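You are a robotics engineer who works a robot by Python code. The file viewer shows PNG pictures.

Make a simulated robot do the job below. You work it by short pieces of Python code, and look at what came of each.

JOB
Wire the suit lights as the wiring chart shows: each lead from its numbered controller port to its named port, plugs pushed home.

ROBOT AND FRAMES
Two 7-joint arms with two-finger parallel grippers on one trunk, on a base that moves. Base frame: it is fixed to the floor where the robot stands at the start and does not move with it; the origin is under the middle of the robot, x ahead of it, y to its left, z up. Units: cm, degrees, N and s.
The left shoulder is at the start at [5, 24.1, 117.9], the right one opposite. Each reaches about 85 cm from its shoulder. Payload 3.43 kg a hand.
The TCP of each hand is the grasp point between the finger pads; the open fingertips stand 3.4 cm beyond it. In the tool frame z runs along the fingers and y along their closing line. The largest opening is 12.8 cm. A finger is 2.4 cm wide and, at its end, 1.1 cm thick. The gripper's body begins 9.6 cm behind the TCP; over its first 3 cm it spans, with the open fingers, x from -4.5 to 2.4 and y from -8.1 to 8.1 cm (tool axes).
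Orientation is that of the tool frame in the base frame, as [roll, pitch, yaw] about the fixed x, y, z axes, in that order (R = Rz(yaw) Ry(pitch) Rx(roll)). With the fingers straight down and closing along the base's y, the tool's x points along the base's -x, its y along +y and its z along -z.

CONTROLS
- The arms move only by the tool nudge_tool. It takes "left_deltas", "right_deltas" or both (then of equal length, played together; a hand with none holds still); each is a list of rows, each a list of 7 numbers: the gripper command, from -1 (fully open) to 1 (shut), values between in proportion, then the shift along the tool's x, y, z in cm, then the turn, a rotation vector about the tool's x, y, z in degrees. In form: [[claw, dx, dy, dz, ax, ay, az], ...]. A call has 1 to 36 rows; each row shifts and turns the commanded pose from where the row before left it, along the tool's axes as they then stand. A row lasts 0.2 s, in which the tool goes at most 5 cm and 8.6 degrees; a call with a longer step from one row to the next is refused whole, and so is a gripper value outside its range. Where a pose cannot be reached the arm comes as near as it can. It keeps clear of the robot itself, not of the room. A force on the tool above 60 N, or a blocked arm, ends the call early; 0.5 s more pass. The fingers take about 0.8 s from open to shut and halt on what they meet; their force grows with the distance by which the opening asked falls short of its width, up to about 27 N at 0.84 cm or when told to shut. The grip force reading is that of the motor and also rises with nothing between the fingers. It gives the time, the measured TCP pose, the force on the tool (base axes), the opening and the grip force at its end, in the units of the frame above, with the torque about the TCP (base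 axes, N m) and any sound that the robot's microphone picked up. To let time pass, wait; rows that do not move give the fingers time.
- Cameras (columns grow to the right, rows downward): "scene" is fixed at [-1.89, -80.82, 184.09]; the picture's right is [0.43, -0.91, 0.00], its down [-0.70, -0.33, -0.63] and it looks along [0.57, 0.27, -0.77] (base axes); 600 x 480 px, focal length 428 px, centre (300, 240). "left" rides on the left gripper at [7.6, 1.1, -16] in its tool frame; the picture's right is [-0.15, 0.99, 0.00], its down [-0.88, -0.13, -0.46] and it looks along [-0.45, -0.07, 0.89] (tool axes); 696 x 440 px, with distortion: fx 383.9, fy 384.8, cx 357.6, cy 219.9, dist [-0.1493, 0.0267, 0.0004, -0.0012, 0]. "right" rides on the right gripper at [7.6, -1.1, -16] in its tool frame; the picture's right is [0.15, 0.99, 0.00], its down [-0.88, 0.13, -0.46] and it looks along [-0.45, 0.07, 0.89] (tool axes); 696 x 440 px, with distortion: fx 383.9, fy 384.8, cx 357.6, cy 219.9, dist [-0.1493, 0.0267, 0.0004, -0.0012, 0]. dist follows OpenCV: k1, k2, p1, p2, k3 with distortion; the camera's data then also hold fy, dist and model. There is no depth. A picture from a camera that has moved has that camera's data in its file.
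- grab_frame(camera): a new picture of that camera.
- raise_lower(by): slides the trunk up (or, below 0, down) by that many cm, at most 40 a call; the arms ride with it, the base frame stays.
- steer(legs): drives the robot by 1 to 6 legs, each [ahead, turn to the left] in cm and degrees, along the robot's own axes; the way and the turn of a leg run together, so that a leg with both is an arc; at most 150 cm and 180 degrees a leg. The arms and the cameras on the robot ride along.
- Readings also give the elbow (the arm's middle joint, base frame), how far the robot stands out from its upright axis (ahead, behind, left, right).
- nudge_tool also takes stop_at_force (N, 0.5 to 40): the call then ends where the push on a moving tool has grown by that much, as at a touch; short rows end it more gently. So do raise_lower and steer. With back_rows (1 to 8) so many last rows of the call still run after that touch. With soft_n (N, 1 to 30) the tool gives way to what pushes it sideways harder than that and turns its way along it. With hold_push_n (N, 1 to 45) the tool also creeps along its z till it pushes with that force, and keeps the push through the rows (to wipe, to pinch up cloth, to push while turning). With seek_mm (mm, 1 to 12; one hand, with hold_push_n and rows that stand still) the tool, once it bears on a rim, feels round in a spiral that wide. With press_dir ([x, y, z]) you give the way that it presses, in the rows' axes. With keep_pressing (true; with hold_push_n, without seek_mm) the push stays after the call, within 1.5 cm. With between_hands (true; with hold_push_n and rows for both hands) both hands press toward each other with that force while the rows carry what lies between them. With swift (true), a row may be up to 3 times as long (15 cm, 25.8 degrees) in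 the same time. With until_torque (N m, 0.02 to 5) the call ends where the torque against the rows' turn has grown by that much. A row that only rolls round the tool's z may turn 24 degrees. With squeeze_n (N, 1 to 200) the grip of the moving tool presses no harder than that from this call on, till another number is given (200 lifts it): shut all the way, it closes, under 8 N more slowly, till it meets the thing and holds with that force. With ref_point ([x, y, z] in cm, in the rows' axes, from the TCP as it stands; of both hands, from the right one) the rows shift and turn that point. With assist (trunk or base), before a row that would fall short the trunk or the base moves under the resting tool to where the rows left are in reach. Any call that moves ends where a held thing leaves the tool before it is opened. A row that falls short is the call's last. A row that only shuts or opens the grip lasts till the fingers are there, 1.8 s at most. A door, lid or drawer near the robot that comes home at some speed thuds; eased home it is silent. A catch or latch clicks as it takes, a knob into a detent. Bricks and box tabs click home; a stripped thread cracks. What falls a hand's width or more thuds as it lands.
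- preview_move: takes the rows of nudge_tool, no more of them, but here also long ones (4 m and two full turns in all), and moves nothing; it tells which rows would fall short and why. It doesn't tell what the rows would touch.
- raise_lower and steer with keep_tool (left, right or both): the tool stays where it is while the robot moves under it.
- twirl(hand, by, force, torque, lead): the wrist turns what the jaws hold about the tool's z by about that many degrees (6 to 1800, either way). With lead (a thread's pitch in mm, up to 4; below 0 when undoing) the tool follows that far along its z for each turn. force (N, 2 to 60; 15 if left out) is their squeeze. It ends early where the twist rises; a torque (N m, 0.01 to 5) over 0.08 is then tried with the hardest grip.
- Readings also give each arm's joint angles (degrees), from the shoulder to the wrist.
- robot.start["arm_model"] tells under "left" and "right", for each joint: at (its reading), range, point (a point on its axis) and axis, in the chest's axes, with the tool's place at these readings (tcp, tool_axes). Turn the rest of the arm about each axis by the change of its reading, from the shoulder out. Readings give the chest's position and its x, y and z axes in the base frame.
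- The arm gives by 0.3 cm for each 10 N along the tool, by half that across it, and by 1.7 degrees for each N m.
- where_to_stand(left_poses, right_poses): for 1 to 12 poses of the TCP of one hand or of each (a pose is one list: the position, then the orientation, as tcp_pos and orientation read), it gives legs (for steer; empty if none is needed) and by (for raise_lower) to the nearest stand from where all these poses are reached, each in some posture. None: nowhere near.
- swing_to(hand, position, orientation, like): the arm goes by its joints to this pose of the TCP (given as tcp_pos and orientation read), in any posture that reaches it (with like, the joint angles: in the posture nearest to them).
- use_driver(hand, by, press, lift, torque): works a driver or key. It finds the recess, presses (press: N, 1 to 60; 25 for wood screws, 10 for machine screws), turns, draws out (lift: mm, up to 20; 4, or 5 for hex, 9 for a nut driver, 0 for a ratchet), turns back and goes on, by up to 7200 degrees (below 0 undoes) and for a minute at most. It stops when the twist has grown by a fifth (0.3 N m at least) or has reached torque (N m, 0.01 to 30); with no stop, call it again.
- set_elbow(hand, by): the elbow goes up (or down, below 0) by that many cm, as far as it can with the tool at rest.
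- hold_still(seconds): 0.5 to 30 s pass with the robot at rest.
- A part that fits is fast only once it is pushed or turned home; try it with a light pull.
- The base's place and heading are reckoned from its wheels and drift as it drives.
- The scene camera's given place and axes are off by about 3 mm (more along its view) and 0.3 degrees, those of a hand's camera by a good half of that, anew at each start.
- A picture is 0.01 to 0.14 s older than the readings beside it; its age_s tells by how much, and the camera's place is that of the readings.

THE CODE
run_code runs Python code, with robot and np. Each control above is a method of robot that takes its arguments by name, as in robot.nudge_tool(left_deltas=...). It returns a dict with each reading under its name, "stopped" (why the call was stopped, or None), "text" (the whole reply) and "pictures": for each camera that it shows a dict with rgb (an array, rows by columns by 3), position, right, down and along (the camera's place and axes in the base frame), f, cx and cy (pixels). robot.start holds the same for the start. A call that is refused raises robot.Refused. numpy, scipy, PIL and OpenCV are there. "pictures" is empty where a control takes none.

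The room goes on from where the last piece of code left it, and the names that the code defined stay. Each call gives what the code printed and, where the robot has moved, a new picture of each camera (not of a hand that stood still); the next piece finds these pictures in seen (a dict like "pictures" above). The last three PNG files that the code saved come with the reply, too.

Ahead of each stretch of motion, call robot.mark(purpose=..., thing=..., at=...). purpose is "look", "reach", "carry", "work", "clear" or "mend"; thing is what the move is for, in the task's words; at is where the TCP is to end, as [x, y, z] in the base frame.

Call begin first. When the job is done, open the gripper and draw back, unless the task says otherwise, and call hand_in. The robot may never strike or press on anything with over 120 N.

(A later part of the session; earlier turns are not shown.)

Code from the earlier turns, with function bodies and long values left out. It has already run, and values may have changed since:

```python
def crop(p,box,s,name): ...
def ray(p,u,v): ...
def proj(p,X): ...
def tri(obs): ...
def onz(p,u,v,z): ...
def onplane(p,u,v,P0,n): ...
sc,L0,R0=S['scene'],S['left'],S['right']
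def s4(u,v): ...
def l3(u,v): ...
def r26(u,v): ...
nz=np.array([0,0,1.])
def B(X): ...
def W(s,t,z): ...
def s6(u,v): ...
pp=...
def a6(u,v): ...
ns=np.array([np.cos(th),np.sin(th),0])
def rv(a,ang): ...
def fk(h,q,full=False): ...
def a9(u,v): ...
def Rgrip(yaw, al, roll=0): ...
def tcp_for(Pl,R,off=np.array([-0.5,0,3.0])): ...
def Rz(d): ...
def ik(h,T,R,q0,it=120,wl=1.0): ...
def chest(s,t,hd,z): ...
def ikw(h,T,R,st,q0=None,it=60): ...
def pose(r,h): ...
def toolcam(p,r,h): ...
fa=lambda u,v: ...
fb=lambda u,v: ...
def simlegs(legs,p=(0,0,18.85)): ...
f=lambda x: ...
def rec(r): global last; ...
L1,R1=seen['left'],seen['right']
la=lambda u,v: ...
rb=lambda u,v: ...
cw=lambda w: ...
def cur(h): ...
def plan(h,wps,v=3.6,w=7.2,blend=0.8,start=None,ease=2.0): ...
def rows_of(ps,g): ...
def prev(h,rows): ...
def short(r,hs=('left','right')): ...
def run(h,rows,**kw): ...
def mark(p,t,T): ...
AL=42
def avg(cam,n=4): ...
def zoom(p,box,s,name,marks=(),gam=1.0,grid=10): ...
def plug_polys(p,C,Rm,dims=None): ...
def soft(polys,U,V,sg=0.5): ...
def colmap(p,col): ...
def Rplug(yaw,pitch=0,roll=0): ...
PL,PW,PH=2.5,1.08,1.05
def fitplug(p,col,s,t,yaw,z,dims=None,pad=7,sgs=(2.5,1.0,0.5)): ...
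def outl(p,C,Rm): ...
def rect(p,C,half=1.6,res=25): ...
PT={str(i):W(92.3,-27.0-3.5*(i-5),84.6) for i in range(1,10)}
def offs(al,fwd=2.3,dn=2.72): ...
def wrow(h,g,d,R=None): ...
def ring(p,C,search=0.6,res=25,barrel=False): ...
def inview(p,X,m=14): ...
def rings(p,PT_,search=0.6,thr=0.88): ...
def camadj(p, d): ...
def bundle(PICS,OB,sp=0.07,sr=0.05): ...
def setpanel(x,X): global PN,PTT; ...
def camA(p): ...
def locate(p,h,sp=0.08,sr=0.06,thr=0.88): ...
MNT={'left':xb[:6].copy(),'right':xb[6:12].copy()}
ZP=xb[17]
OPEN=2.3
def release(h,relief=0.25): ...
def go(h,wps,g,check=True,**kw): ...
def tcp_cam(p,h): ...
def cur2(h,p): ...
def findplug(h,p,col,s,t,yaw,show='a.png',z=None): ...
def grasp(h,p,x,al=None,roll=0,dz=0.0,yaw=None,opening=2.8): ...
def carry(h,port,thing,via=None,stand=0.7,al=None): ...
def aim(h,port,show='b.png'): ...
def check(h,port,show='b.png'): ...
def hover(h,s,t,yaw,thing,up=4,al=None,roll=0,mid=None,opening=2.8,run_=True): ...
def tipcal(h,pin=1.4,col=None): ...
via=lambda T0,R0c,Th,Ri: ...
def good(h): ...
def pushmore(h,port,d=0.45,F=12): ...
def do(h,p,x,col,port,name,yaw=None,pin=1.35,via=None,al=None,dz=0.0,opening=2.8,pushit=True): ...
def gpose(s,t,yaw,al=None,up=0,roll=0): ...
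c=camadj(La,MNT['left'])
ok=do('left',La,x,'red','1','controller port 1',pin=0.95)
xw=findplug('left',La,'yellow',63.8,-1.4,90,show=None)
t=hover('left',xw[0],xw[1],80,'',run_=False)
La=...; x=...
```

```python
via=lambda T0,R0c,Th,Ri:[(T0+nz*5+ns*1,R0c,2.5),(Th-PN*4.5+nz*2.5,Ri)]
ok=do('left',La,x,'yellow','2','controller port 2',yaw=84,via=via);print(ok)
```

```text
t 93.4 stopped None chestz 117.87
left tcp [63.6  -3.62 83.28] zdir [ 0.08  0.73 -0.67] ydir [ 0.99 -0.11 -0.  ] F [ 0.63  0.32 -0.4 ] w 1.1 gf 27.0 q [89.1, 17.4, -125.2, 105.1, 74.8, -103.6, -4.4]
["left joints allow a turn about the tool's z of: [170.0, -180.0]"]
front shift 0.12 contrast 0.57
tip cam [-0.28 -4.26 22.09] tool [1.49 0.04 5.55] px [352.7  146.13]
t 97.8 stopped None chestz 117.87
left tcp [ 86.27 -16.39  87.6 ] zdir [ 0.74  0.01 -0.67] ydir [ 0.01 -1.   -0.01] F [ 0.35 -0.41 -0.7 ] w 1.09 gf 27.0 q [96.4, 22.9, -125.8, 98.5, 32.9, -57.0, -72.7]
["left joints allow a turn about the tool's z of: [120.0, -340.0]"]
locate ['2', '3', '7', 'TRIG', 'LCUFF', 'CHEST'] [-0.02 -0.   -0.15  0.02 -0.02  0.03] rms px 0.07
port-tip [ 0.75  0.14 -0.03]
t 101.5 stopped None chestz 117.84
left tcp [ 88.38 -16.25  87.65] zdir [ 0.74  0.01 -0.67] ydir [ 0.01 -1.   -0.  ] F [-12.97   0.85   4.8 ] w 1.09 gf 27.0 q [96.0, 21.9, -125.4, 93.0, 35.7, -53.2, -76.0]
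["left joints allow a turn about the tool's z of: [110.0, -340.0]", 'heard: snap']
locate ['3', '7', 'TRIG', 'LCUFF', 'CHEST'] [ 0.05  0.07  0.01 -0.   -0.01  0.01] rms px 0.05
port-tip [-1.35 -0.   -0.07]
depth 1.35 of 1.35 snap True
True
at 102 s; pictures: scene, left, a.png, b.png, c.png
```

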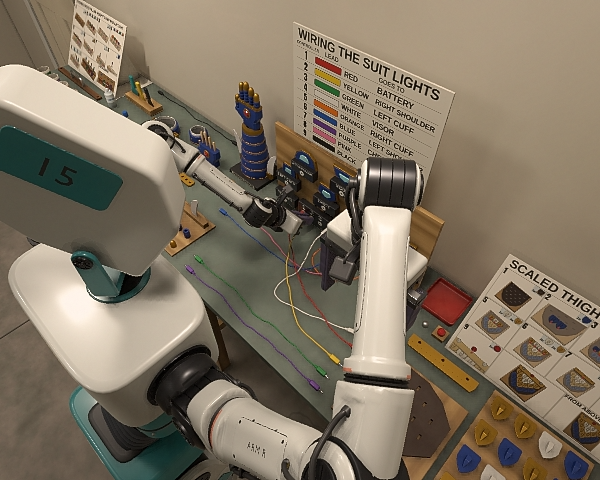

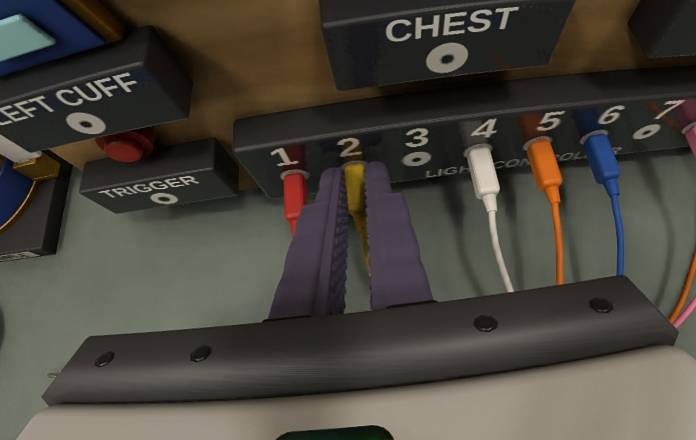

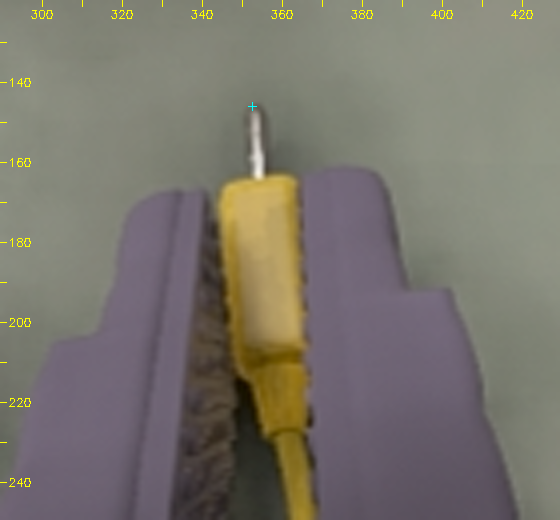

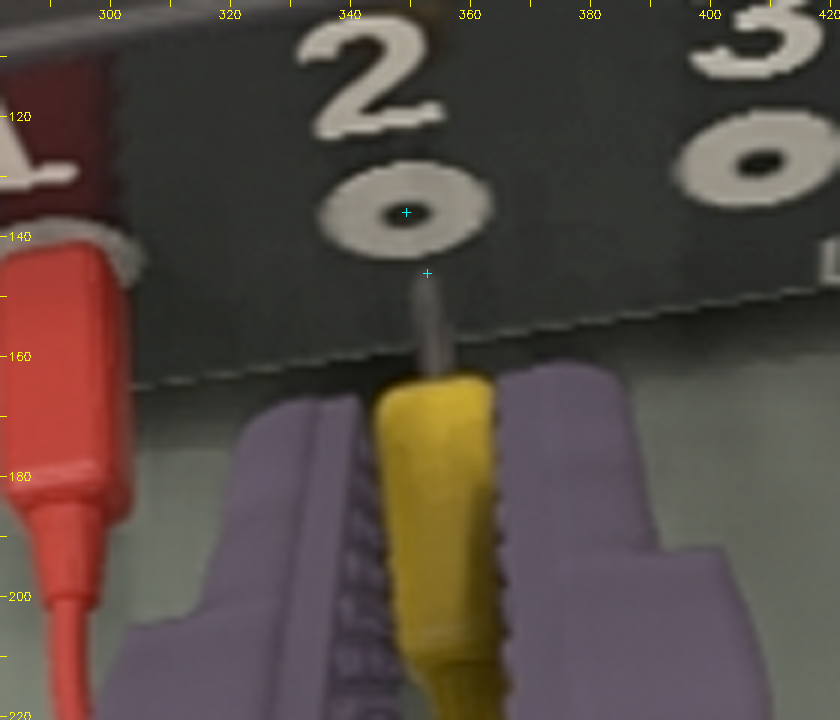

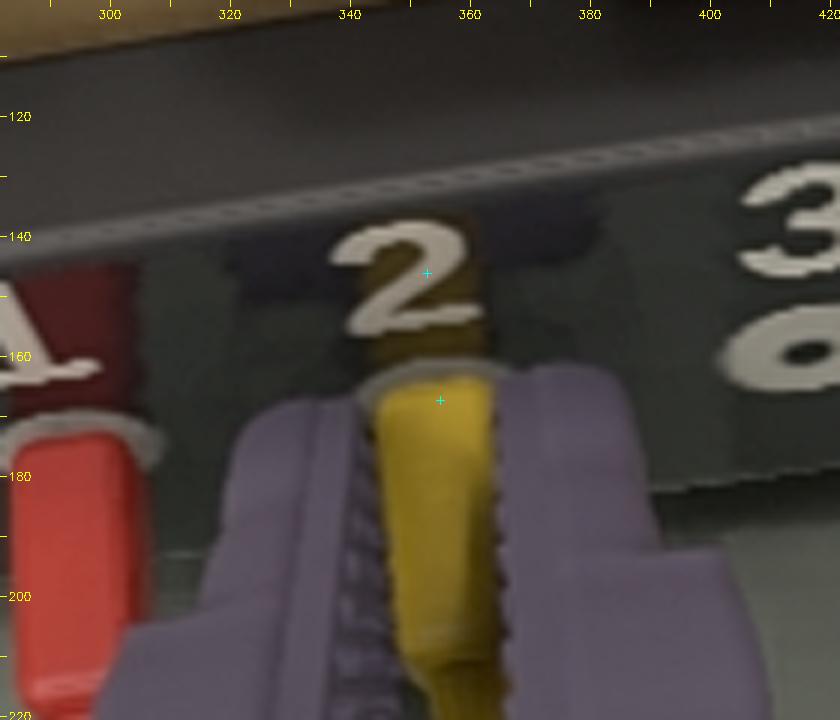

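```python
xw=np.array([59.07,-51.2,-90]);mid=[gpose(76,-32,-40,up=10)]
t=hover('left',xw[0],xw[1],-90,'',run_=False,mid=mid);print(t)
if t=='every row is in reach':
    release('left',0.35)
    La=hover('left',xw[0],xw[1],-90,'green lead, controller plug',mid=mid)
    if La is not None:x=findplug('left',La,'green',*xw)
```

```text
every row is in reach
t 102.5 stopped None chestz 117.83
left tcp [ 88.64 -16.4   87.69] zdir [ 0.75  0.01 -0.67] ydir [ 0.01 -1.   -0.  ] F [0.38 0.45 0.8 ] w 2.29 gf 0.1 q [95.7, 21.9, -125.3, 92.8, 34.9, -53.3, -75.5]
["left joints allow a turn about the tool's z of: [110.0, -340.0]"]
t 106.3 stopped None chestz 117.84
left tcp [ 58.83 -48.63  86.87] zdir [ 0.   -0.74 -0.67] ydir [-1.  0. -0.] F [ 1.49 -0.02 -0.1 ] w 2.8 gf 0.1 q [99.9, -4.8, -128.5, 100.5, 22.2, -7.9, -101.6]
["left joints allow a turn about the tool's z of: [160.0, -360.0]"]
green plug at [ 58.89 -51.22 -89.66]
at 106 s; pictures: scene, left, a.png
```

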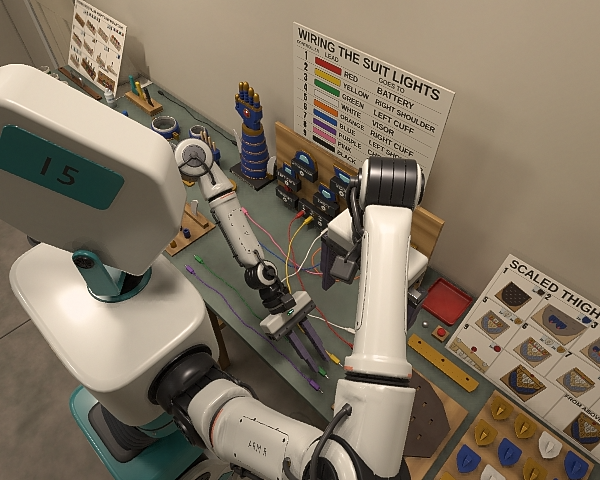

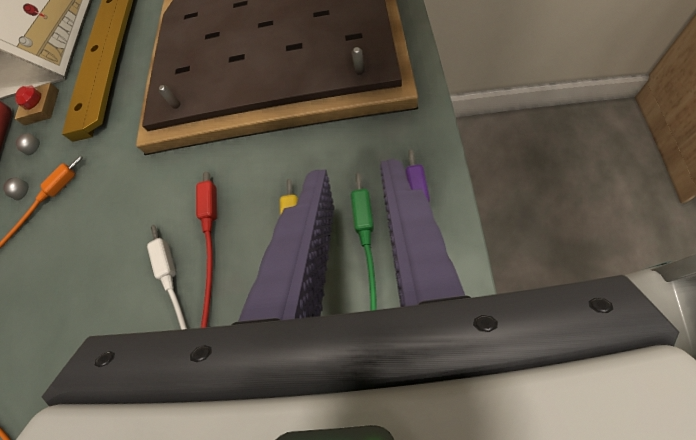

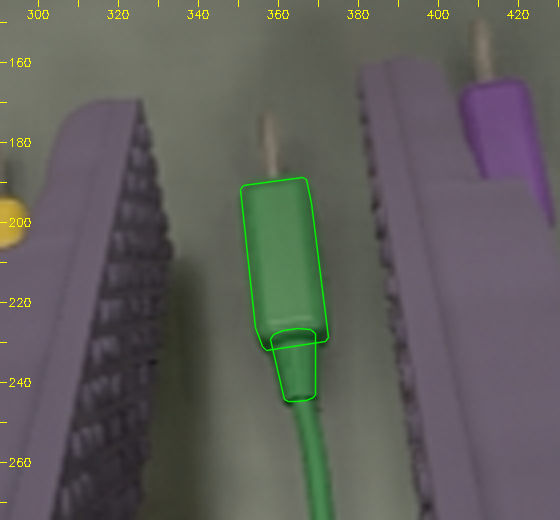

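```python
via=lambda T0,R0c,Th,Ri:[(T0+nz*6+ns*1,R0c,2.5),(Th-PN*6.5+nz*4.5,Ri),(Th-PN*3.5+nz*2,Ri,2.5)]
ok=do('left',La,x,'green','3','controller port 3',via=via);print(ok)
```

```text
t 108.3 stopped None chestz 117.84
left tcp [ 58.93 -48.75  83.21] zdir [-0.   -0.74 -0.67] ydir [-1.  0.  0.] F [ 0.32  0.   -0.3 ] w 1.09 gf 27.3 q [92.8, -4.5, -129.2, 96.4, 18.4, -7.9, -103.1]
["left joints allow a turn about the tool's z of: [160.0, -360.0]"]
front shift 0.06 contrast 0.73
tip cam [-0.28 -4.28 22.17] tool [1.48 0.04 5.63] px [352.75 145.98]
t 113.0 stopped None chestz 117.88
left tcp [ 85.97 -19.59  87.62] zdir [ 0.74  0.01 -0.67] ydir [ 0.01 -1.    0.  ] F [ 0.06  0.44 -0.6 ] w 1.09 gf 26.8 q [92.7, 19.9, -120.6, 96.3, 33.5, -60.8, -74.7]
["left joints allow a turn about the tool's z of: [120.0, -330.0]"]
locate ['3', '7', 'TRIG', 'LCUFF', 'CHEST'] [ 0.08 -0.03 -0.11  0.02  0.02 -0.04] rms px 0.04
port-tip [ 0.92 -0.12 -0.03]
t 116.8 stopped None chestz 117.95
left tcp [ 88.21 -19.82  87.58] zdir [ 0.74  0.   -0.67] ydir [ 0.01 -1.    0.  ] F [-12.59   0.35   3.  ] w 1.09 gf 26.9 q [92.4, 18.3, -120.0, 90.2, 36.5, -57.1, -78.5]
["left joints allow a turn about the tool's z of: [110.0, -330.0]", 'heard: snap']
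locate ['7', 'TRIG', 'LCUFF', 'CHEST', 'BELT'] [ 0.08  0.   -0.02  0.02  0.02 -0.03] rms px 0.06
port-tip [-1.29  0.   -0.05]
depth 1.29 of 1.35 snap True
True
at 117 s; pictures: scene, left, a.png, b.png, c.png
```

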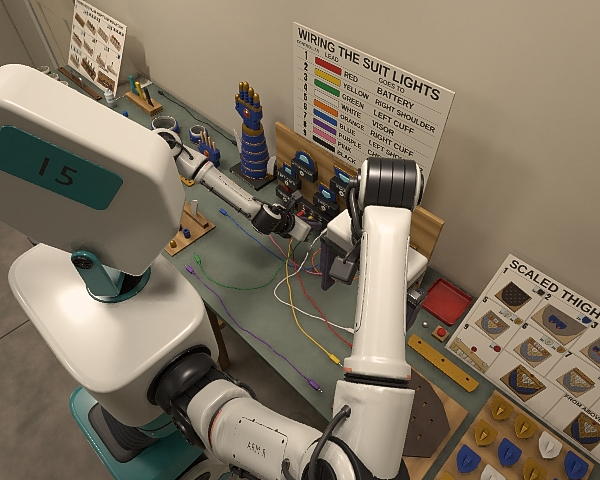

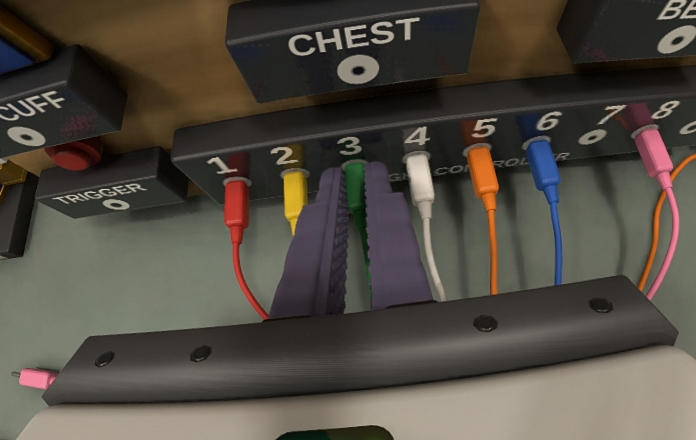

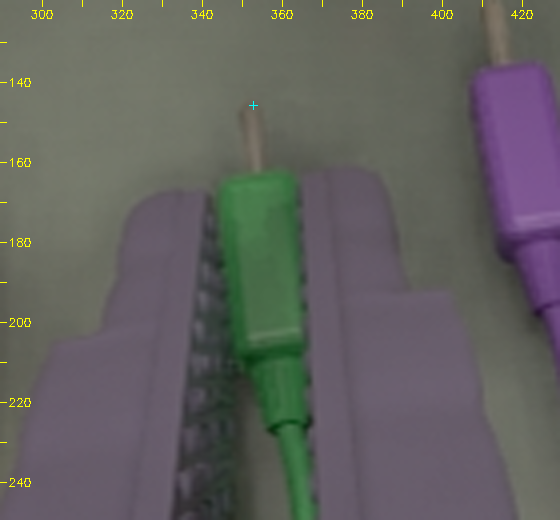

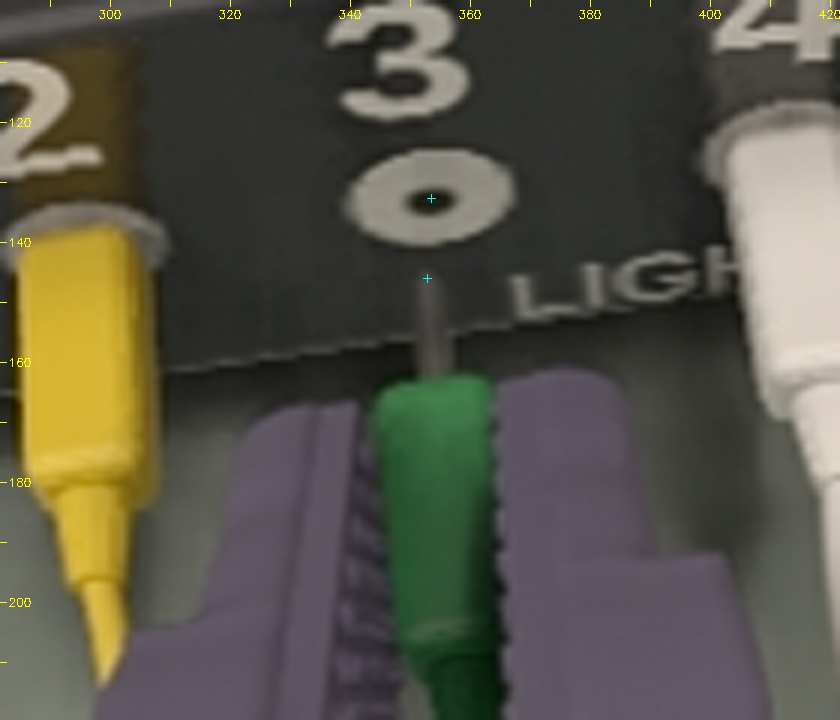

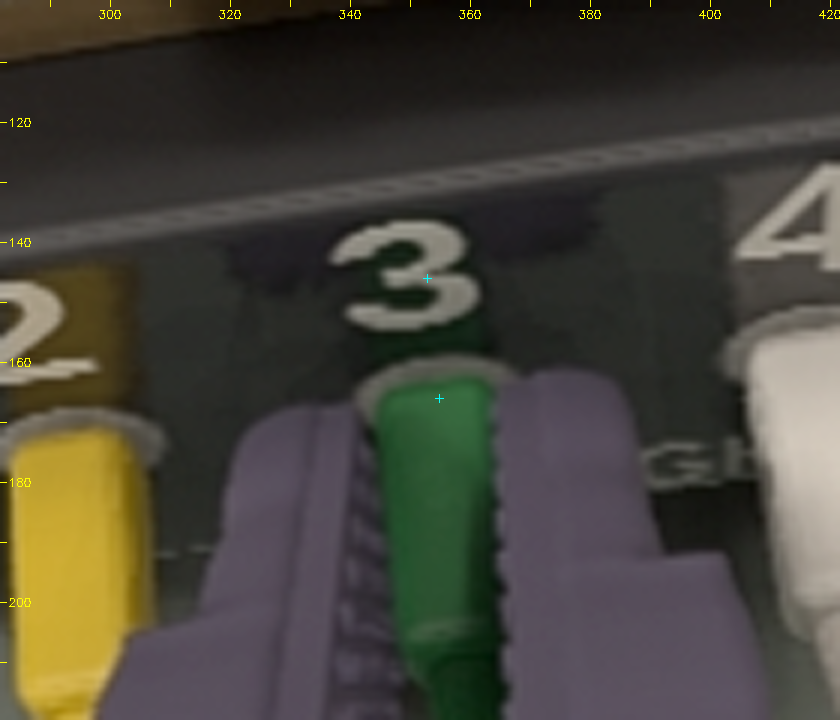

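```python
xw=np.array([55.2,-52.4,-90]);mid=[gpose(75,-33,-40,up=10)]
t=hover('left',xw[0],xw[1],-90,'',run_=False,mid=mid);print(t)
if t=='every row is in reach':
    release('left',0.35)
    La=hover('left',xw[0],xw[1],-90,'purple lead, controller plug',mid=mid)
    if La is not None:x=findplug('left',La,'purple',*xw)
```

```text
every row is in reach
t 117.8 stopped None chestz 117.94
left tcp [ 88.58 -19.92  87.72] zdir [ 0.74  0.01 -0.67] ydir [ 0.01 -1.   -0.  ] F [ 0.7  -0.18  0.1 ] w 2.29 gf 0.0 q [92.3, 18.2, -120.1, 89.9, 36.1, -57.3, -78.5]
["left joints allow a turn about the tool's z of: [110.0, -330.0]"]
t 121.8 stopped None chestz 117.97
left tcp [ 55.21 -50.17  87.29] zdir [ 0.01 -0.74 -0.67] ydir [-1. -0. -0.] F [-0.45  0.69 -0.5 ] w 2.78 gf 0.1 q [97.7, -6.3, -125.2, 104.6, 24.2, -15.7, -103.7]
["left joints allow a turn about the tool's z of: [110.0, -310.0]"]
purple plug at [ 55.27 -52.31 -89.08]
at 122 s; pictures: scene, left, a.png
```

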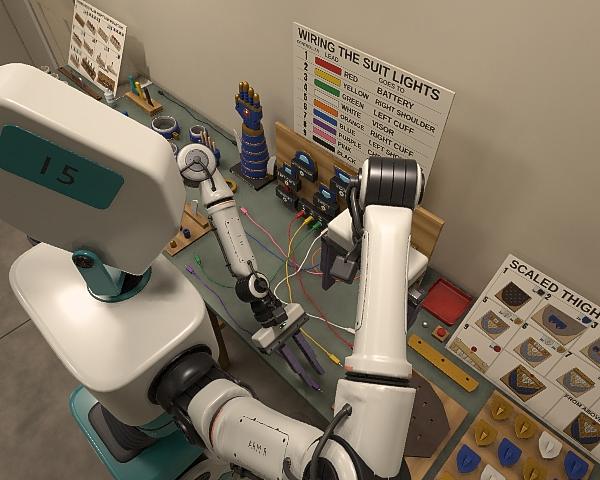

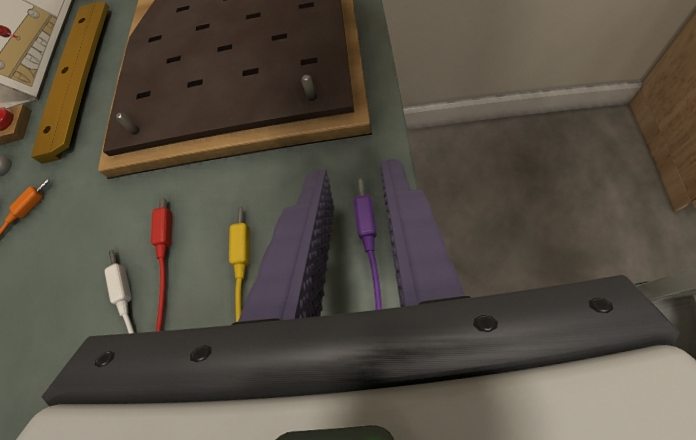

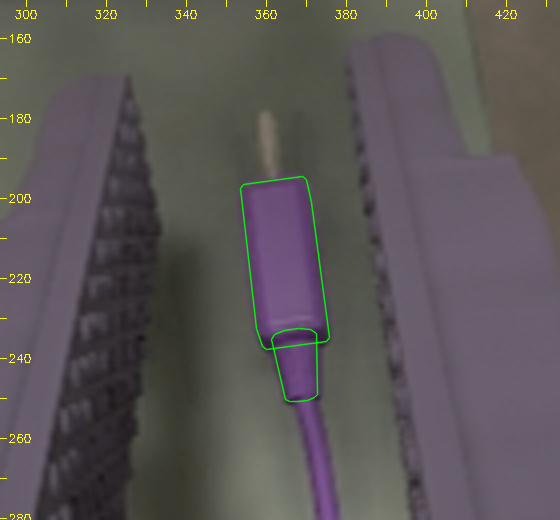

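```python
via7=lambda T0,R0c,Th,Ri:[(T0+nz*7+ns*3,R0c,2.5),(Th-PN*6.5+nz*4.5,Ri),(Th-PN*3.5+nz*2,Ri,2.5)]
ok=do('left',La,x,'purple','7','controller port 7',via=via7);print(ok)
```

```text
t 123.8 stopped None chestz 117.97
left tcp [ 55.18 -49.58  83.18] zdir [ 0.01 -0.74 -0.67] ydir [-1.   -0.02  0.01] F [-0.13  0.06  1.2 ] w 1.11 gf 27.7 q [90.0, -5.5, -126.7, 101.1, 19.3, -16.2, -104.6]
["left joints allow a turn about the tool's z of: [110.0, -290.0]"]
front shift -0.10 contrast 0.97
tip cam [-0.3  -4.43 22.12] tool [1.64 0.04 5.65] px [352.33 143.23]
t 128.7 stopped None chestz 118.08
left tcp [ 86.11 -33.97  87.49] zdir [ 0.74 -0.   -0.67] ydir [ 0. -1.  0.] F [0.  0.  0.5] w 1.11 gf 26.8 q [87.9, -3.7, -116.0, 75.5, 41.2, -64.9, -77.1]
["left joints allow a turn about the tool's z of: [110.0, -300.0]"]
locate ['7', '9', 'BATT', 'CHEST', 'BELT'] [ 0.05 -0.03  0.09 -0.01  0.04 -0.01] rms px 0.05
port-tip [ 0.76  0.21 -0.02]
t 132.3 stopped None chestz 117.98
left tcp [ 88.19 -33.81  87.55] zdir [ 0.74  0.   -0.68] ydir [ 0. -1.  0.] F [-11.4    2.45   1.9 ] w 1.1 gf 27.2 q [87.2, -4.5, -115.4, 69.6, 43.3, -61.7, -81.6]
["left joints allow a turn about the tool's z of: [100.0, -290.0]", 'heard: snap']
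locate ['9', 'BATT', 'RCUFF', 'CHEST', 'BELT'] [-0.09  0.03 -0.04 -0.06 -0.07  0.03] rms px 0.09
port-tip [-1.31  0.04 -0.07]
depth 1.31 of 1.35 snap True
True
at 132 s; pictures: scene, left, a.png, b.png, c.png
```

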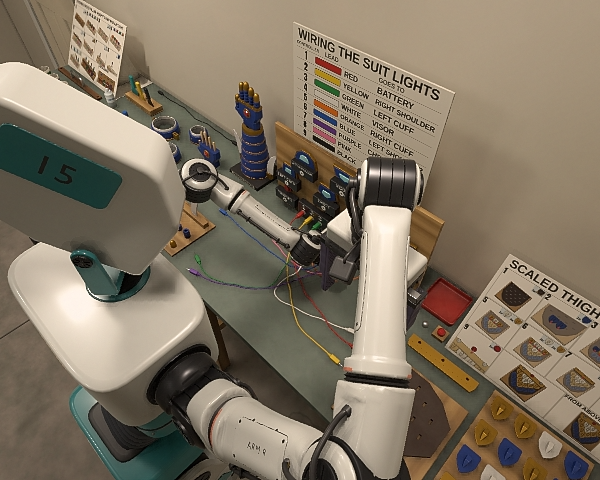

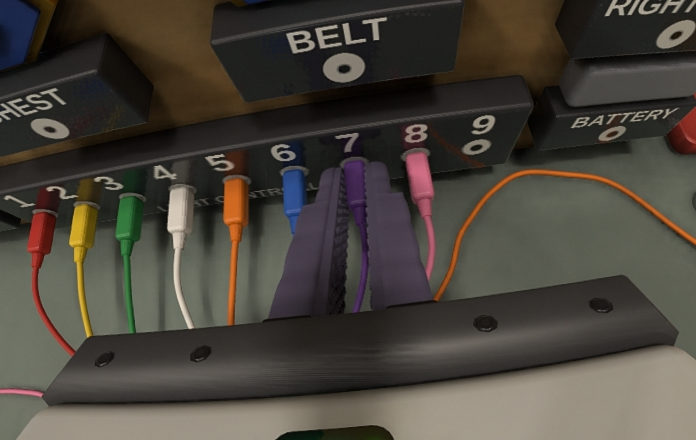

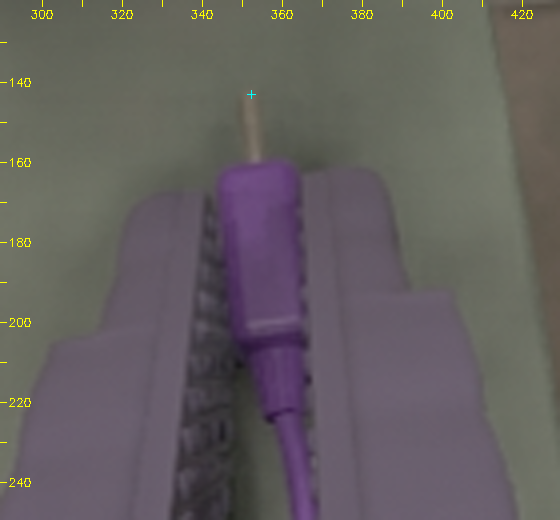

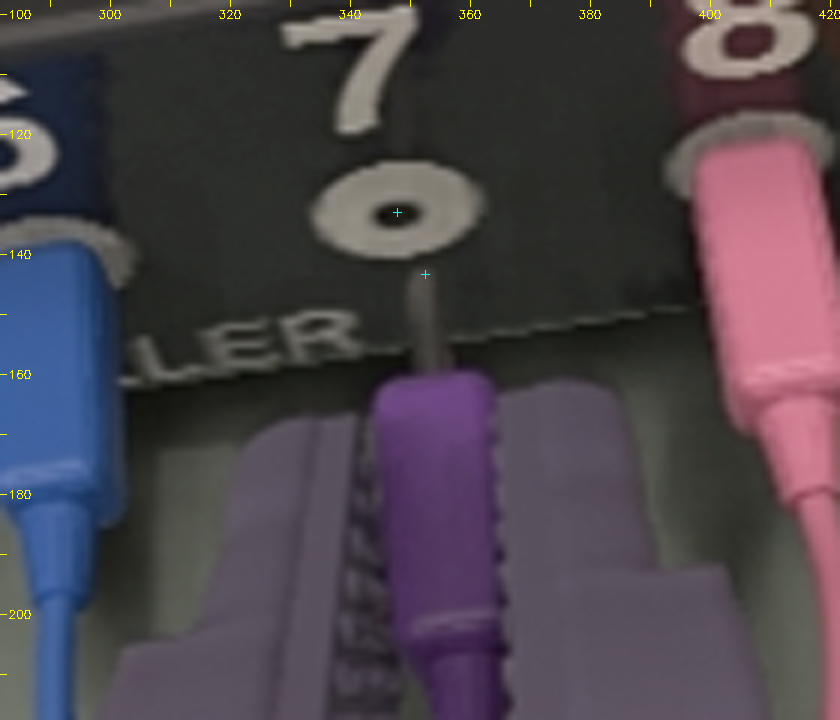

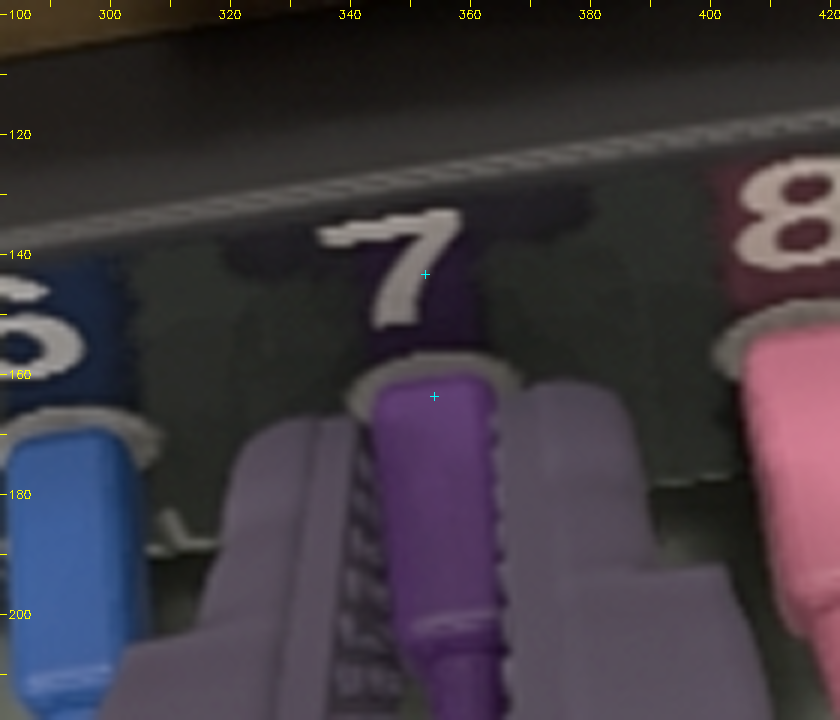

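```python
print(B(np.r_[last['robot x, y, heading'][:2],0]),last['robot x, y, heading'][2]+18.85,B(np.array(last['chest position'])),last['stands out'])
q0=last['left_joint angles']
for st in [(18,50,-90,118),(18,56,-90,118),(18,62,-90,118),(20,56,-90,118),(20,56,-90,112),(22,50,-70,118),(24,40,-50,118)]:
    o=[]
    for yaw,al,up in[(-68,44,0),(-68,44,8),(-75,44,0)]:
        T,R=gpose(103,34.5,yaw,al,up)
        for sd in (q0,[40,80,-90,40,-60,70,0]):
            q,e,m=ikw('left',T,R,st,sd,100);o.append('%s e%.1f'%(np.round(q).astype(int),e))
    print(st,' '.join(o[:4]))
tests={'TRIG':(90.9,-4.4,84.6,0),'LCUFF':(90.9,-5.4,92.6,0),'LSH':(90.9,-11.8,100.6,0),'9':(90.9,-40.8,85,0),'RSH':(90.9,-41.8,100.6,0),'BATT':(90.9,-49.3,84.6,0),'RCUFF':(90.9,-48.3,92.6,0),'yR':(63.8,-51.6,80.5,-90),'oR':(83.7,-56,80.5,-120),'rR':(69.8,-54,80.5,-90),'gL':(58.8,-1,80.5,80),'puL':(54.7,-3,80.5,100),'bL':(75.6,6,80.5,90),'kL':(84,0,80.5,80)}
for st in [(25,-36,0,118),(25,-40,0,118),(28,-40,0,118),(25,-36,-12,118),(25,-42,-8,118),(22,-40,-15,118)]:
    o=[]
    for k,(s,t,z,y) in tests.items():
        T,R=gpose(s,t,y,42,z-80.5);q,e,m=ikw('left',T,R,st,q0,100);o.append('%s:%s'%(k,('%d/%d'%(m,q[3]) if e<0.3 else 'x%.0f'%e)))
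    print(st,' '.join(o))
crop(sc,(0,40,200,200),5,'a.png')
```

```text
[ 25.59 -28.3    0.  ] 0.25 [ 25.28 -28.25 117.98] [66.0, 28.0, 29.6, 54.6]
(18, 50, -90, 118) [ 124  129 -118   49  -62   53  -71] e0.0 [ 127  129 -116   49  -66   54  -70] e0.0 [  46  114 -118   59   37   47 -107] e0.0 [  97  126 -111   59  -42   48  -68] e0.0
(18, 56, -90, 118) [  -4   96  -90   51   70   50 -118] e0.0 [ 129  125 -124   51  -65   48  -63] e0.0 [  15  109  -99   61   55   46 -111] e0.0 [  83  118 -113   61  -25   39  -70] e0.0
(18, 62, -90, 118) [   4   95  -82   51   53   39 -110] e0.0 [  10   95  -87   51   51   39 -109] e0.0 [  12  108  -85   60   45   38 -102] e0.0 [  60  109 -104   60   -2   33  -78] e0.0
(20, 56, -90, 118) [  15  100 -103   60   67   45 -123] e0.0 [ 115  125 -126   60  -52   39  -64] e0.0 [  26  114 -102   69   48   40 -111] e0.0 [  79  121 -111   69  -24   34  -69] e0.0
(20, 56, -90, 112) [  27  111 -104   67   51   40 -114] e0.0 [  84  120 -116   67  -23   34  -72] e0.0 [ 125  129  -95   72   90  -67 -172] e16.1 [ 74 125 -99  72 -34  39 -59] e0.0
(22, 50, -70, 118) [ 15  95 -64  68  13  25 -98] e0.0 [ 30  95 -77  68   8  25 -95] e0.0 [ 146  118 -132   77   92  -56 -172] e15.5 [ 46 103 -81  76 -20  27 -68] e0.0
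(24, 40, -50, 118) [ 48  79 -74  66 -38  31 -68] e0.0 [ 39  78 -63  66 -43  33 -65] e0.0 [  15   81  -23   74  116  -43 -172] e18.2 [ 47  85 -63  74 -53  38 -52] e0.0
(25, -36, 0, 118) TRIG:49/94 LCUFF:43/100 LSH:40/103 9:23/70 RSH:23/75 BATT:5/47 RCUFF:10/58 yR:15/96 oR:x11 rR:34/79 gL:9/122 puL:11/116 bL:14/79 kL:17/61
(25, -40, 0, 118) TRIG:51/92 LCUFF:45/98 LSH:41/102 9:31/77 RSH:31/82 BATT:14/59 RCUFF:18/68 yR:14/101 oR:x10 rR:41/84 gL:6/124 puL:9/118 bL:15/79 kL:19/62
(28, -40, 0, 118) TRIG:44/99 LCUFF:38/105 LSH:33/110 9:33/85 RSH:32/90 BATT:17/68 RCUFF:20/76 yR:13/107 oR:x7 rR:24/92 gL:4/129 puL:9/123 bL:13/87 kL:17/73
(25, -36, -12, 118) TRIG:38/105 LCUFF:32/111 LSH:28/115 9:36/85 RSH:32/90 BATT:24/67 RCUFF:28/75 yR:14/108 oR:x6 rR:15/93 gL:3/131 puL:8/125 bL:11/92 kL:15/78
(25, -42, -8, 118) TRIG:45/98 LCUFF:39/104 LSH:34/109 9:39/90 RSH:34/95 BATT:30/75 RCUFF:33/83 yR:11/110 oR:x6 rR:32/95 gL:1/130 puL:5/125 bL:14/88 kL:18/74
(22, -40, -15, 118) TRIG:45/98 LCUFF:39/104 LSH:34/109 9:39/88 RSH:33/93 BATT:35/73 RCUFF:35/80 yR:10/109 oR:x6 rR:37/94 gL:2/130 puL:4/124 bL:14/87 kL:18/73
at 132 s; pictures: a.png
```

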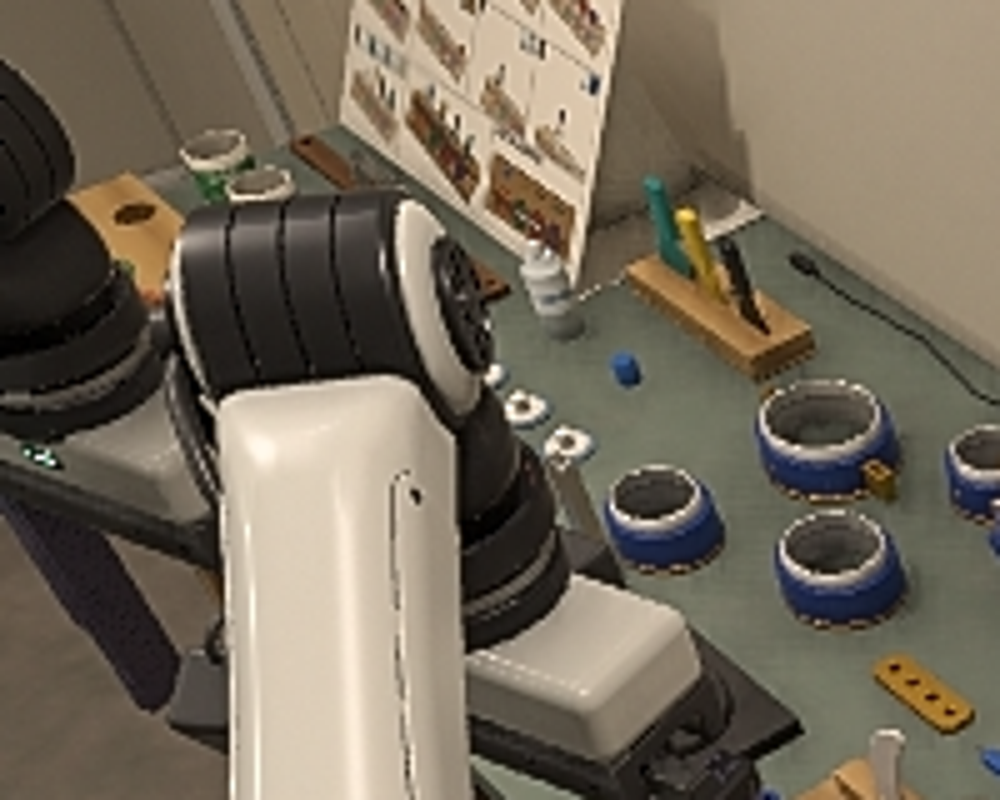

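```python
pb=onz(L0,515,280,81.5);print('post foot',B(pb));o_,d_=ray(sc,113,92);k=((pb-o_)[:2]@d_[:2])/(d_[:2]@d_[:2]);print('post top',B(o_+k*d_))
release('left',0.35)
T0,R0c=cur('left');Tt=W(68,-10,116)
mark('clear','draw back from the panel',Tt)
r=go('left',[(T0-R0c[:,2]*2+nz*2.5,R0c,2.0),(Tt,Rgrip(0,AL))],cw(OPEN))
Lb=avg('left')
```

```text
post foot [65.29 42.42 81.5 ]
post top [ 67.72  41.53 113.94]
t 133.2 stopped None chestz 118.0
left tcp [ 88.47 -33.77  87.57] zdir [ 0.75  0.   -0.67] ydir [ 0. -1. -0.] F [-0.16  0.16 -0.5 ] w 2.3 gf 0.1 q [87.1, -4.5, -115.6, 69.5, 42.3, -61.6, -81.0]
["left joints allow a turn about the tool's z of: [100.0, -300.0]"]
t 136.6 stopped None chestz 117.75
left tcp [ 68.13 -10.01 116.23] zdir [ 0.74 -0.   -0.67] ydir [-0. -1. -0.] F [-0.54  0.03 -0.2 ] w 2.3 gf 0.0 q [131.9, 53.5, -97.4, 138.0, 78.8, -84.2, -95.1]
["left joints allow a turn about the tool's z of: [80.0, -270.0]"]
at 137 s; pictures: scene, left
```

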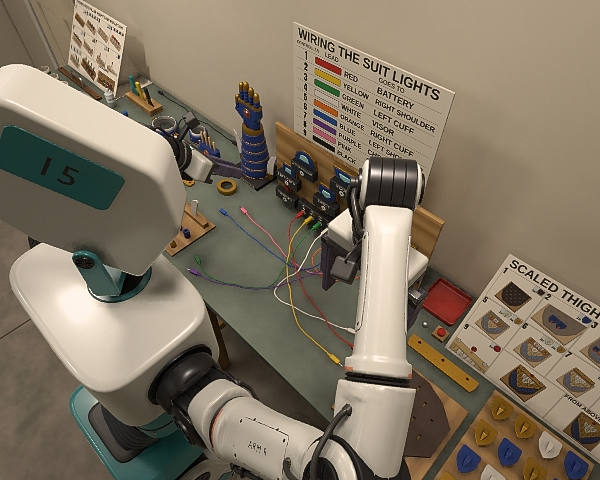

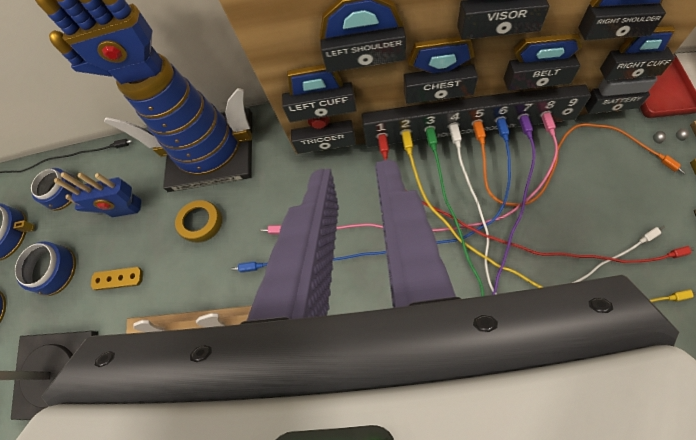

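```python
cb,o=locate(Lb,'left');
o=rings(cb,PT,0.8,0.85)
for k,uv in o.items():
    X=onplane(cb,*uv,PT['5'],PN);print(k,B(X-PT[k]),B(X-PT['5']))
zoom(cb,(0,100,260,250),5,'a.png',gam=.8)
zoom(cb,(0,300,260,440),4,'b.png',gam=.7)
zoom(cb,(470,90,696,320),4,'c.png',gam=.8)
```

```text
locate ['9', 'BATT', 'TRIG', 'LCUFF', 'RCUFF', 'CHEST', 'BELT', 'LSH', 'VISOR', 'RSH'] [ 0.11  0.08  0.03 -0.05  0.03  0.03] rms px 0.11
9 [-0.  0.  0.] [  0.07 -13.96   0.  ]
BATT [ 0.   -0.02 -0.01] [  0.11 -22.45  -0.31]
TRIG [-0.    0.02 -0.01] [-0.11 22.47 -0.31]
LCUFF [-0.    0.02  0.02] [-0.1  21.47  7.69]
RCUFF [ 0.   -0.02  0.02] [  0.1  -21.46   7.68]
CHEST [-0.    0.01  0.02] [-0.03  6.    7.69]
BELT [-0.    0.    0.01] [ 0.04 -7.48  7.67]
LSH [ 0.   -0.03 -0.01] [-0.07 14.97 15.66]
VISOR [-0.    0.   -0.01] [-0.    0.   17.66]
RSH [-0.    0.02 -0.01] [  0.07 -14.97  15.66]
at 137 s; pictures: a.png, b.png, c.png
```

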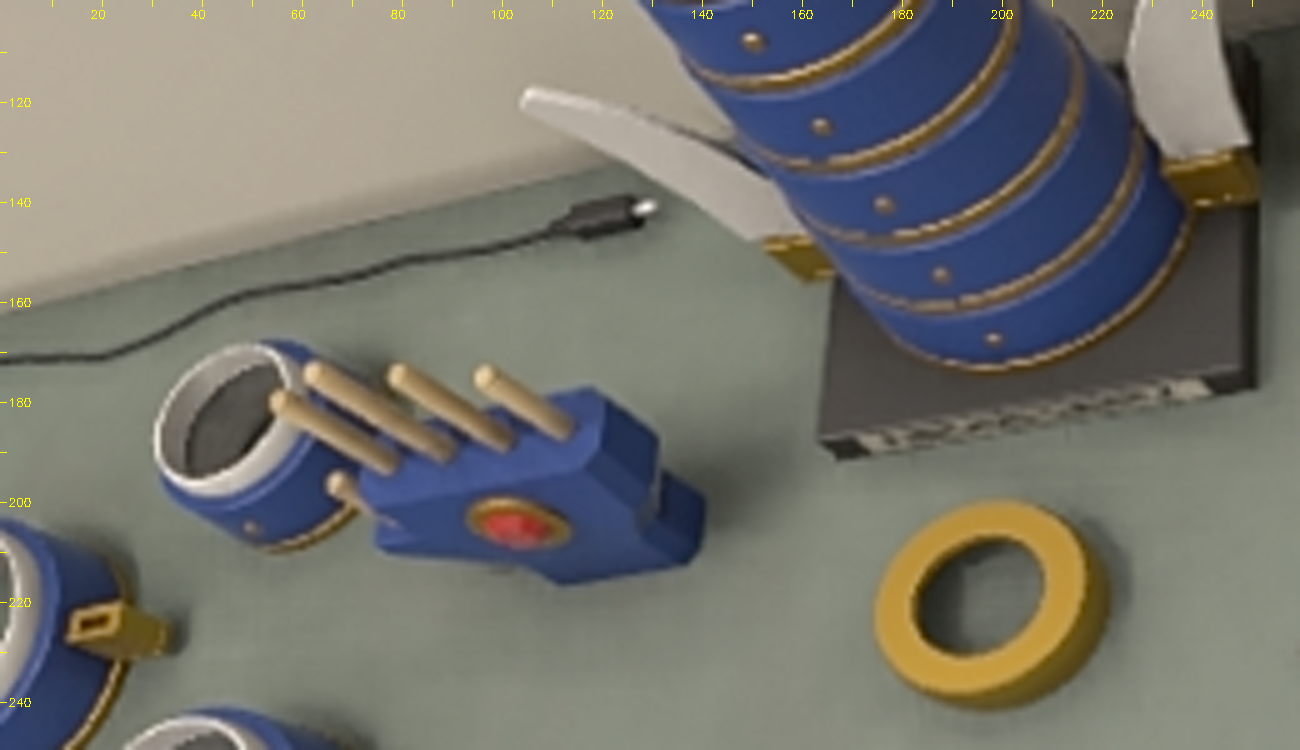

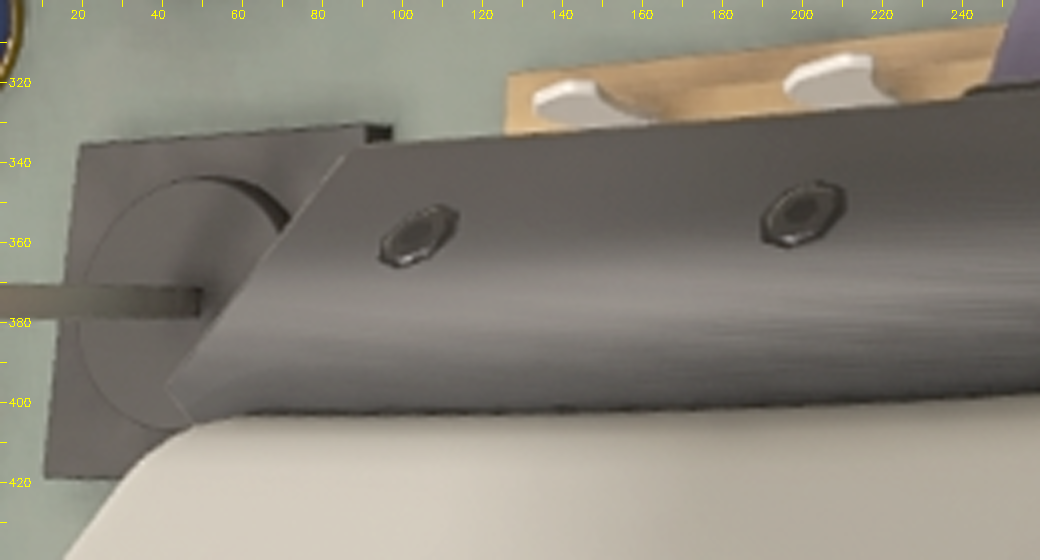

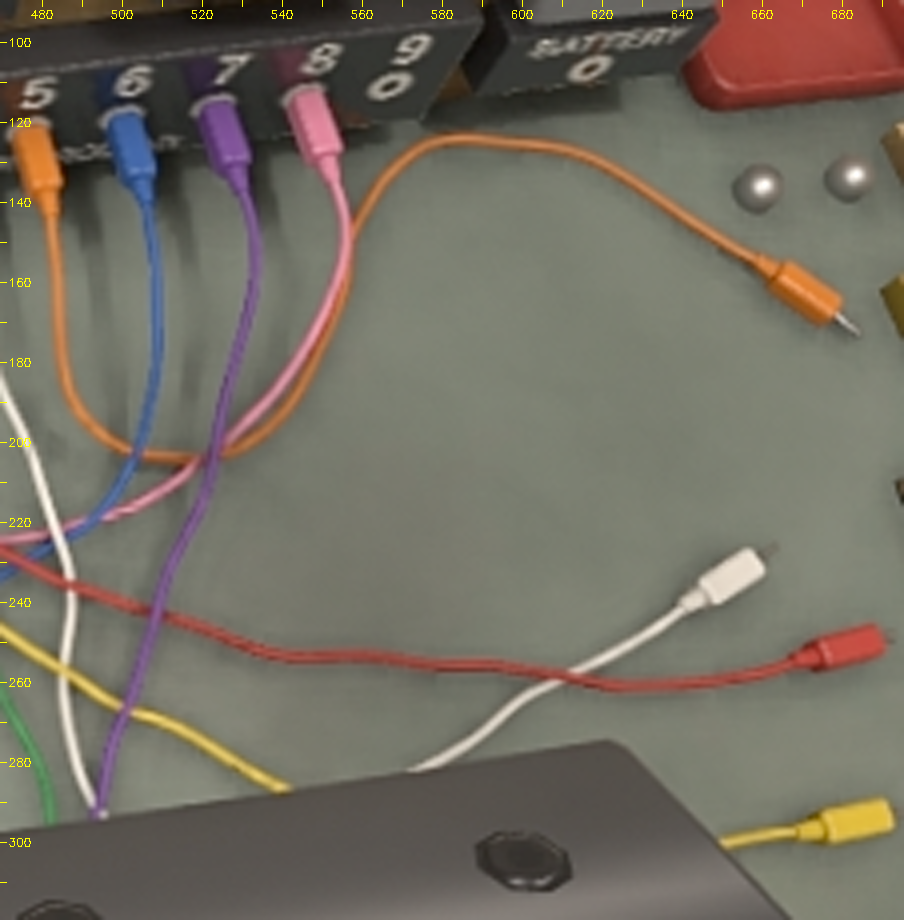

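```python
xk=fitplug(cb,'black',*B(onz(cb,120,143,ZP))[:2],-90,ZP);print('black',xk)
for nm,q,z in [('edge',(0,162),80),('edge',(60,147.5),80),('edge',(120,133.5),80),('shadowtop',(60,143),80),('edge',(255,106),80),('post foot',(49,375),82.5),('cuff base front',(57,210),80),('cuff base r',(72,200),80),('hand',(138,212),80),('ring',(197,220),81)]: print(nm,B(onz(cb,*q,z)))
def trimix(a,b):
    # scene picture (true frame) against a hand picture; scene bias taken out by its known offset
    return tri([a,b])
dsc=np.mean([PT[k]-onplane(*s6(*pp[k]),PT['5'],PN) for k in('1','TRIG','LCUFF','LSH')],0);print('scene offset in panel plane',B(dsc))
scb=dict(sc);scb['position']=sc['position']+dsc
for nm,a,b in [('cuff top',a6(588,421)[1:],(46,184)),('fin tip',a6(803,418)[1:],(105,119)),('finger',a6(628,432)[1:],(62,174)),('black',a9(848,660)[1:],(120,143))]:
    X,e=tri([(scb,*a),(cb,*b)]);print(nm,B(X),e)
pb=onz(cb,49,375,82.5);o_,d_=ray(scb,113,92);k=((pb-o_)[:2]@d_[:2])/(d_[:2]@d_[:2]);print('post top',B(o_+k*d_))
LOOSE={}
for col,q,y in [('orange',(671,162),-120),('white',(652,234),-70),('red',(682,251),-90),('yellow',(684,294),-90),('pink',(273,230),90),('blue',(246,267),90)]:
    X=B(onz(cb,*q,ZP));LOOSE[col]=fitplug(cb,col,X[0],X[1],y,ZP);print(col,LOOSE[col])
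crop(seen['scene'],(60,60,260,300),4,'a.png')
```

```text
black [102.48  34.02 -88.77]
edge [105.27  65.71  80.  ]
edge [105.18  49.31  80.  ]
edge [105.2   35.08  80.  ]
shadowtop [106.29  49.6   80.  ]
edge [105.25   8.05  80.  ]
post foot [62.61 40.9  82.5 ]
cuff base front [91.35 46.68 80.  ]
cuff base r [92.82 43.5  80.  ]
hand [88.21 28.79 80.  ]
ring [84.7  17.15 81.  ]
scene offset in panel plane [-0.    0.28  0.48]
cuff top [84.96 28.93 98.48] [0.2 0.2]
fin tip [98.72 27.93 91.93] [0.05 0.05]
finger [88.67 31.08 94.59] [0.15 0.15]
black [102.33  33.98  80.77] [0.06 0.06]
post top [ 66.82  39.36 115.88]
orange [  83.59  -57.68 -138.06]
white [ 72.92 -49.83 -70.31]
red [ 69.7  -53.58 -87.75]
yellow [ 63.69 -51.54 -91.42]
pink [81.59  4.63 84.56]
blue [76.41  9.02 90.58]
at 137 s; pictures: a.png
```

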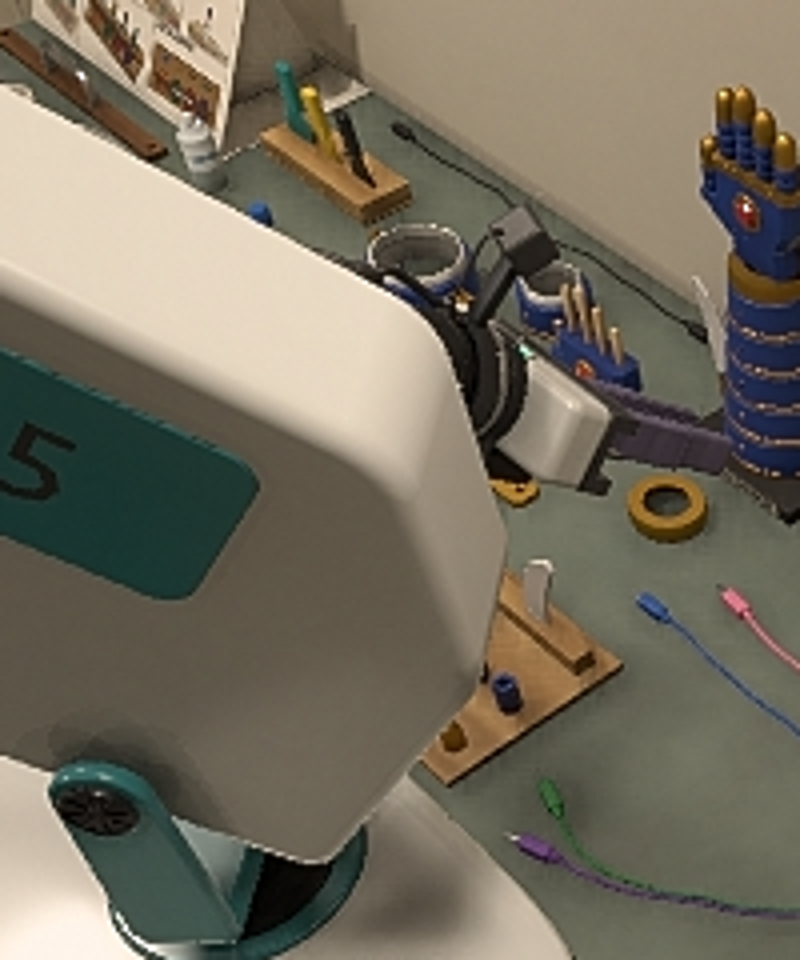

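```python
o_,d_=ray(scb,112,132);k=((pb-o_)[:2]@d_[:2])/(d_[:2]@d_[:2]);print('post top',B(o_+k*d_))
print(B(tri([(scb,*a6(588,421)[1:]),(cb,46,184)])[0]))
for z in (84,85,86):print(z,B(onz(cb,46,184,z)),B(onz(cb,31,187,z)),B(onz(cb,61,176,z)))
print(simlegs([[-9.5,-90.25],[-80,0]],(25.45,-28.3,0.25)))
mark('reach','black lead',gpose(102.5,34,-68)[0])
r=rec(robot.steer(legs=[[-9.5,-90.25],[-80,0]]));short(r,('left',));print(r['robot x, y, heading'],B(np.array(r['chest position'])),r['stands out'])
```

```text
post top [ 62.64  40.89 103.37]
[84.96 28.93 98.48]
84 [94.66 46.1  84.  ] [94.71 49.67 84.  ] [95.64 42.92 84.  ]
85 [93.97 44.92 85.  ] [94.02 48.41 85.  ] [94.94 41.8  85.  ]
86 [93.29 43.74 86.  ] [93.34 47.16 86.  ] [94.23 40.69 86.  ]
[ 19.39  57.73 -90.  ]
t 144.8 stopped None chestz 117.8
left tcp [ 36.99  14.02 116.2 ] zdir [ 0.01 -0.74 -0.67] ydir [-1.   -0.01  0.  ] F [ 1.17 -0.02  0.1 ] w 2.3 gf 0.0 q [131.8, 53.3, -97.3, 138.0, 78.7, -84.3, -95.0]
[35.59, 47.78, -107.6] [ 17.99  56.46 117.8 ] [46.3, 28.0, 53.9, 54.5]
at 145 s; pictures: scene, right, left
```

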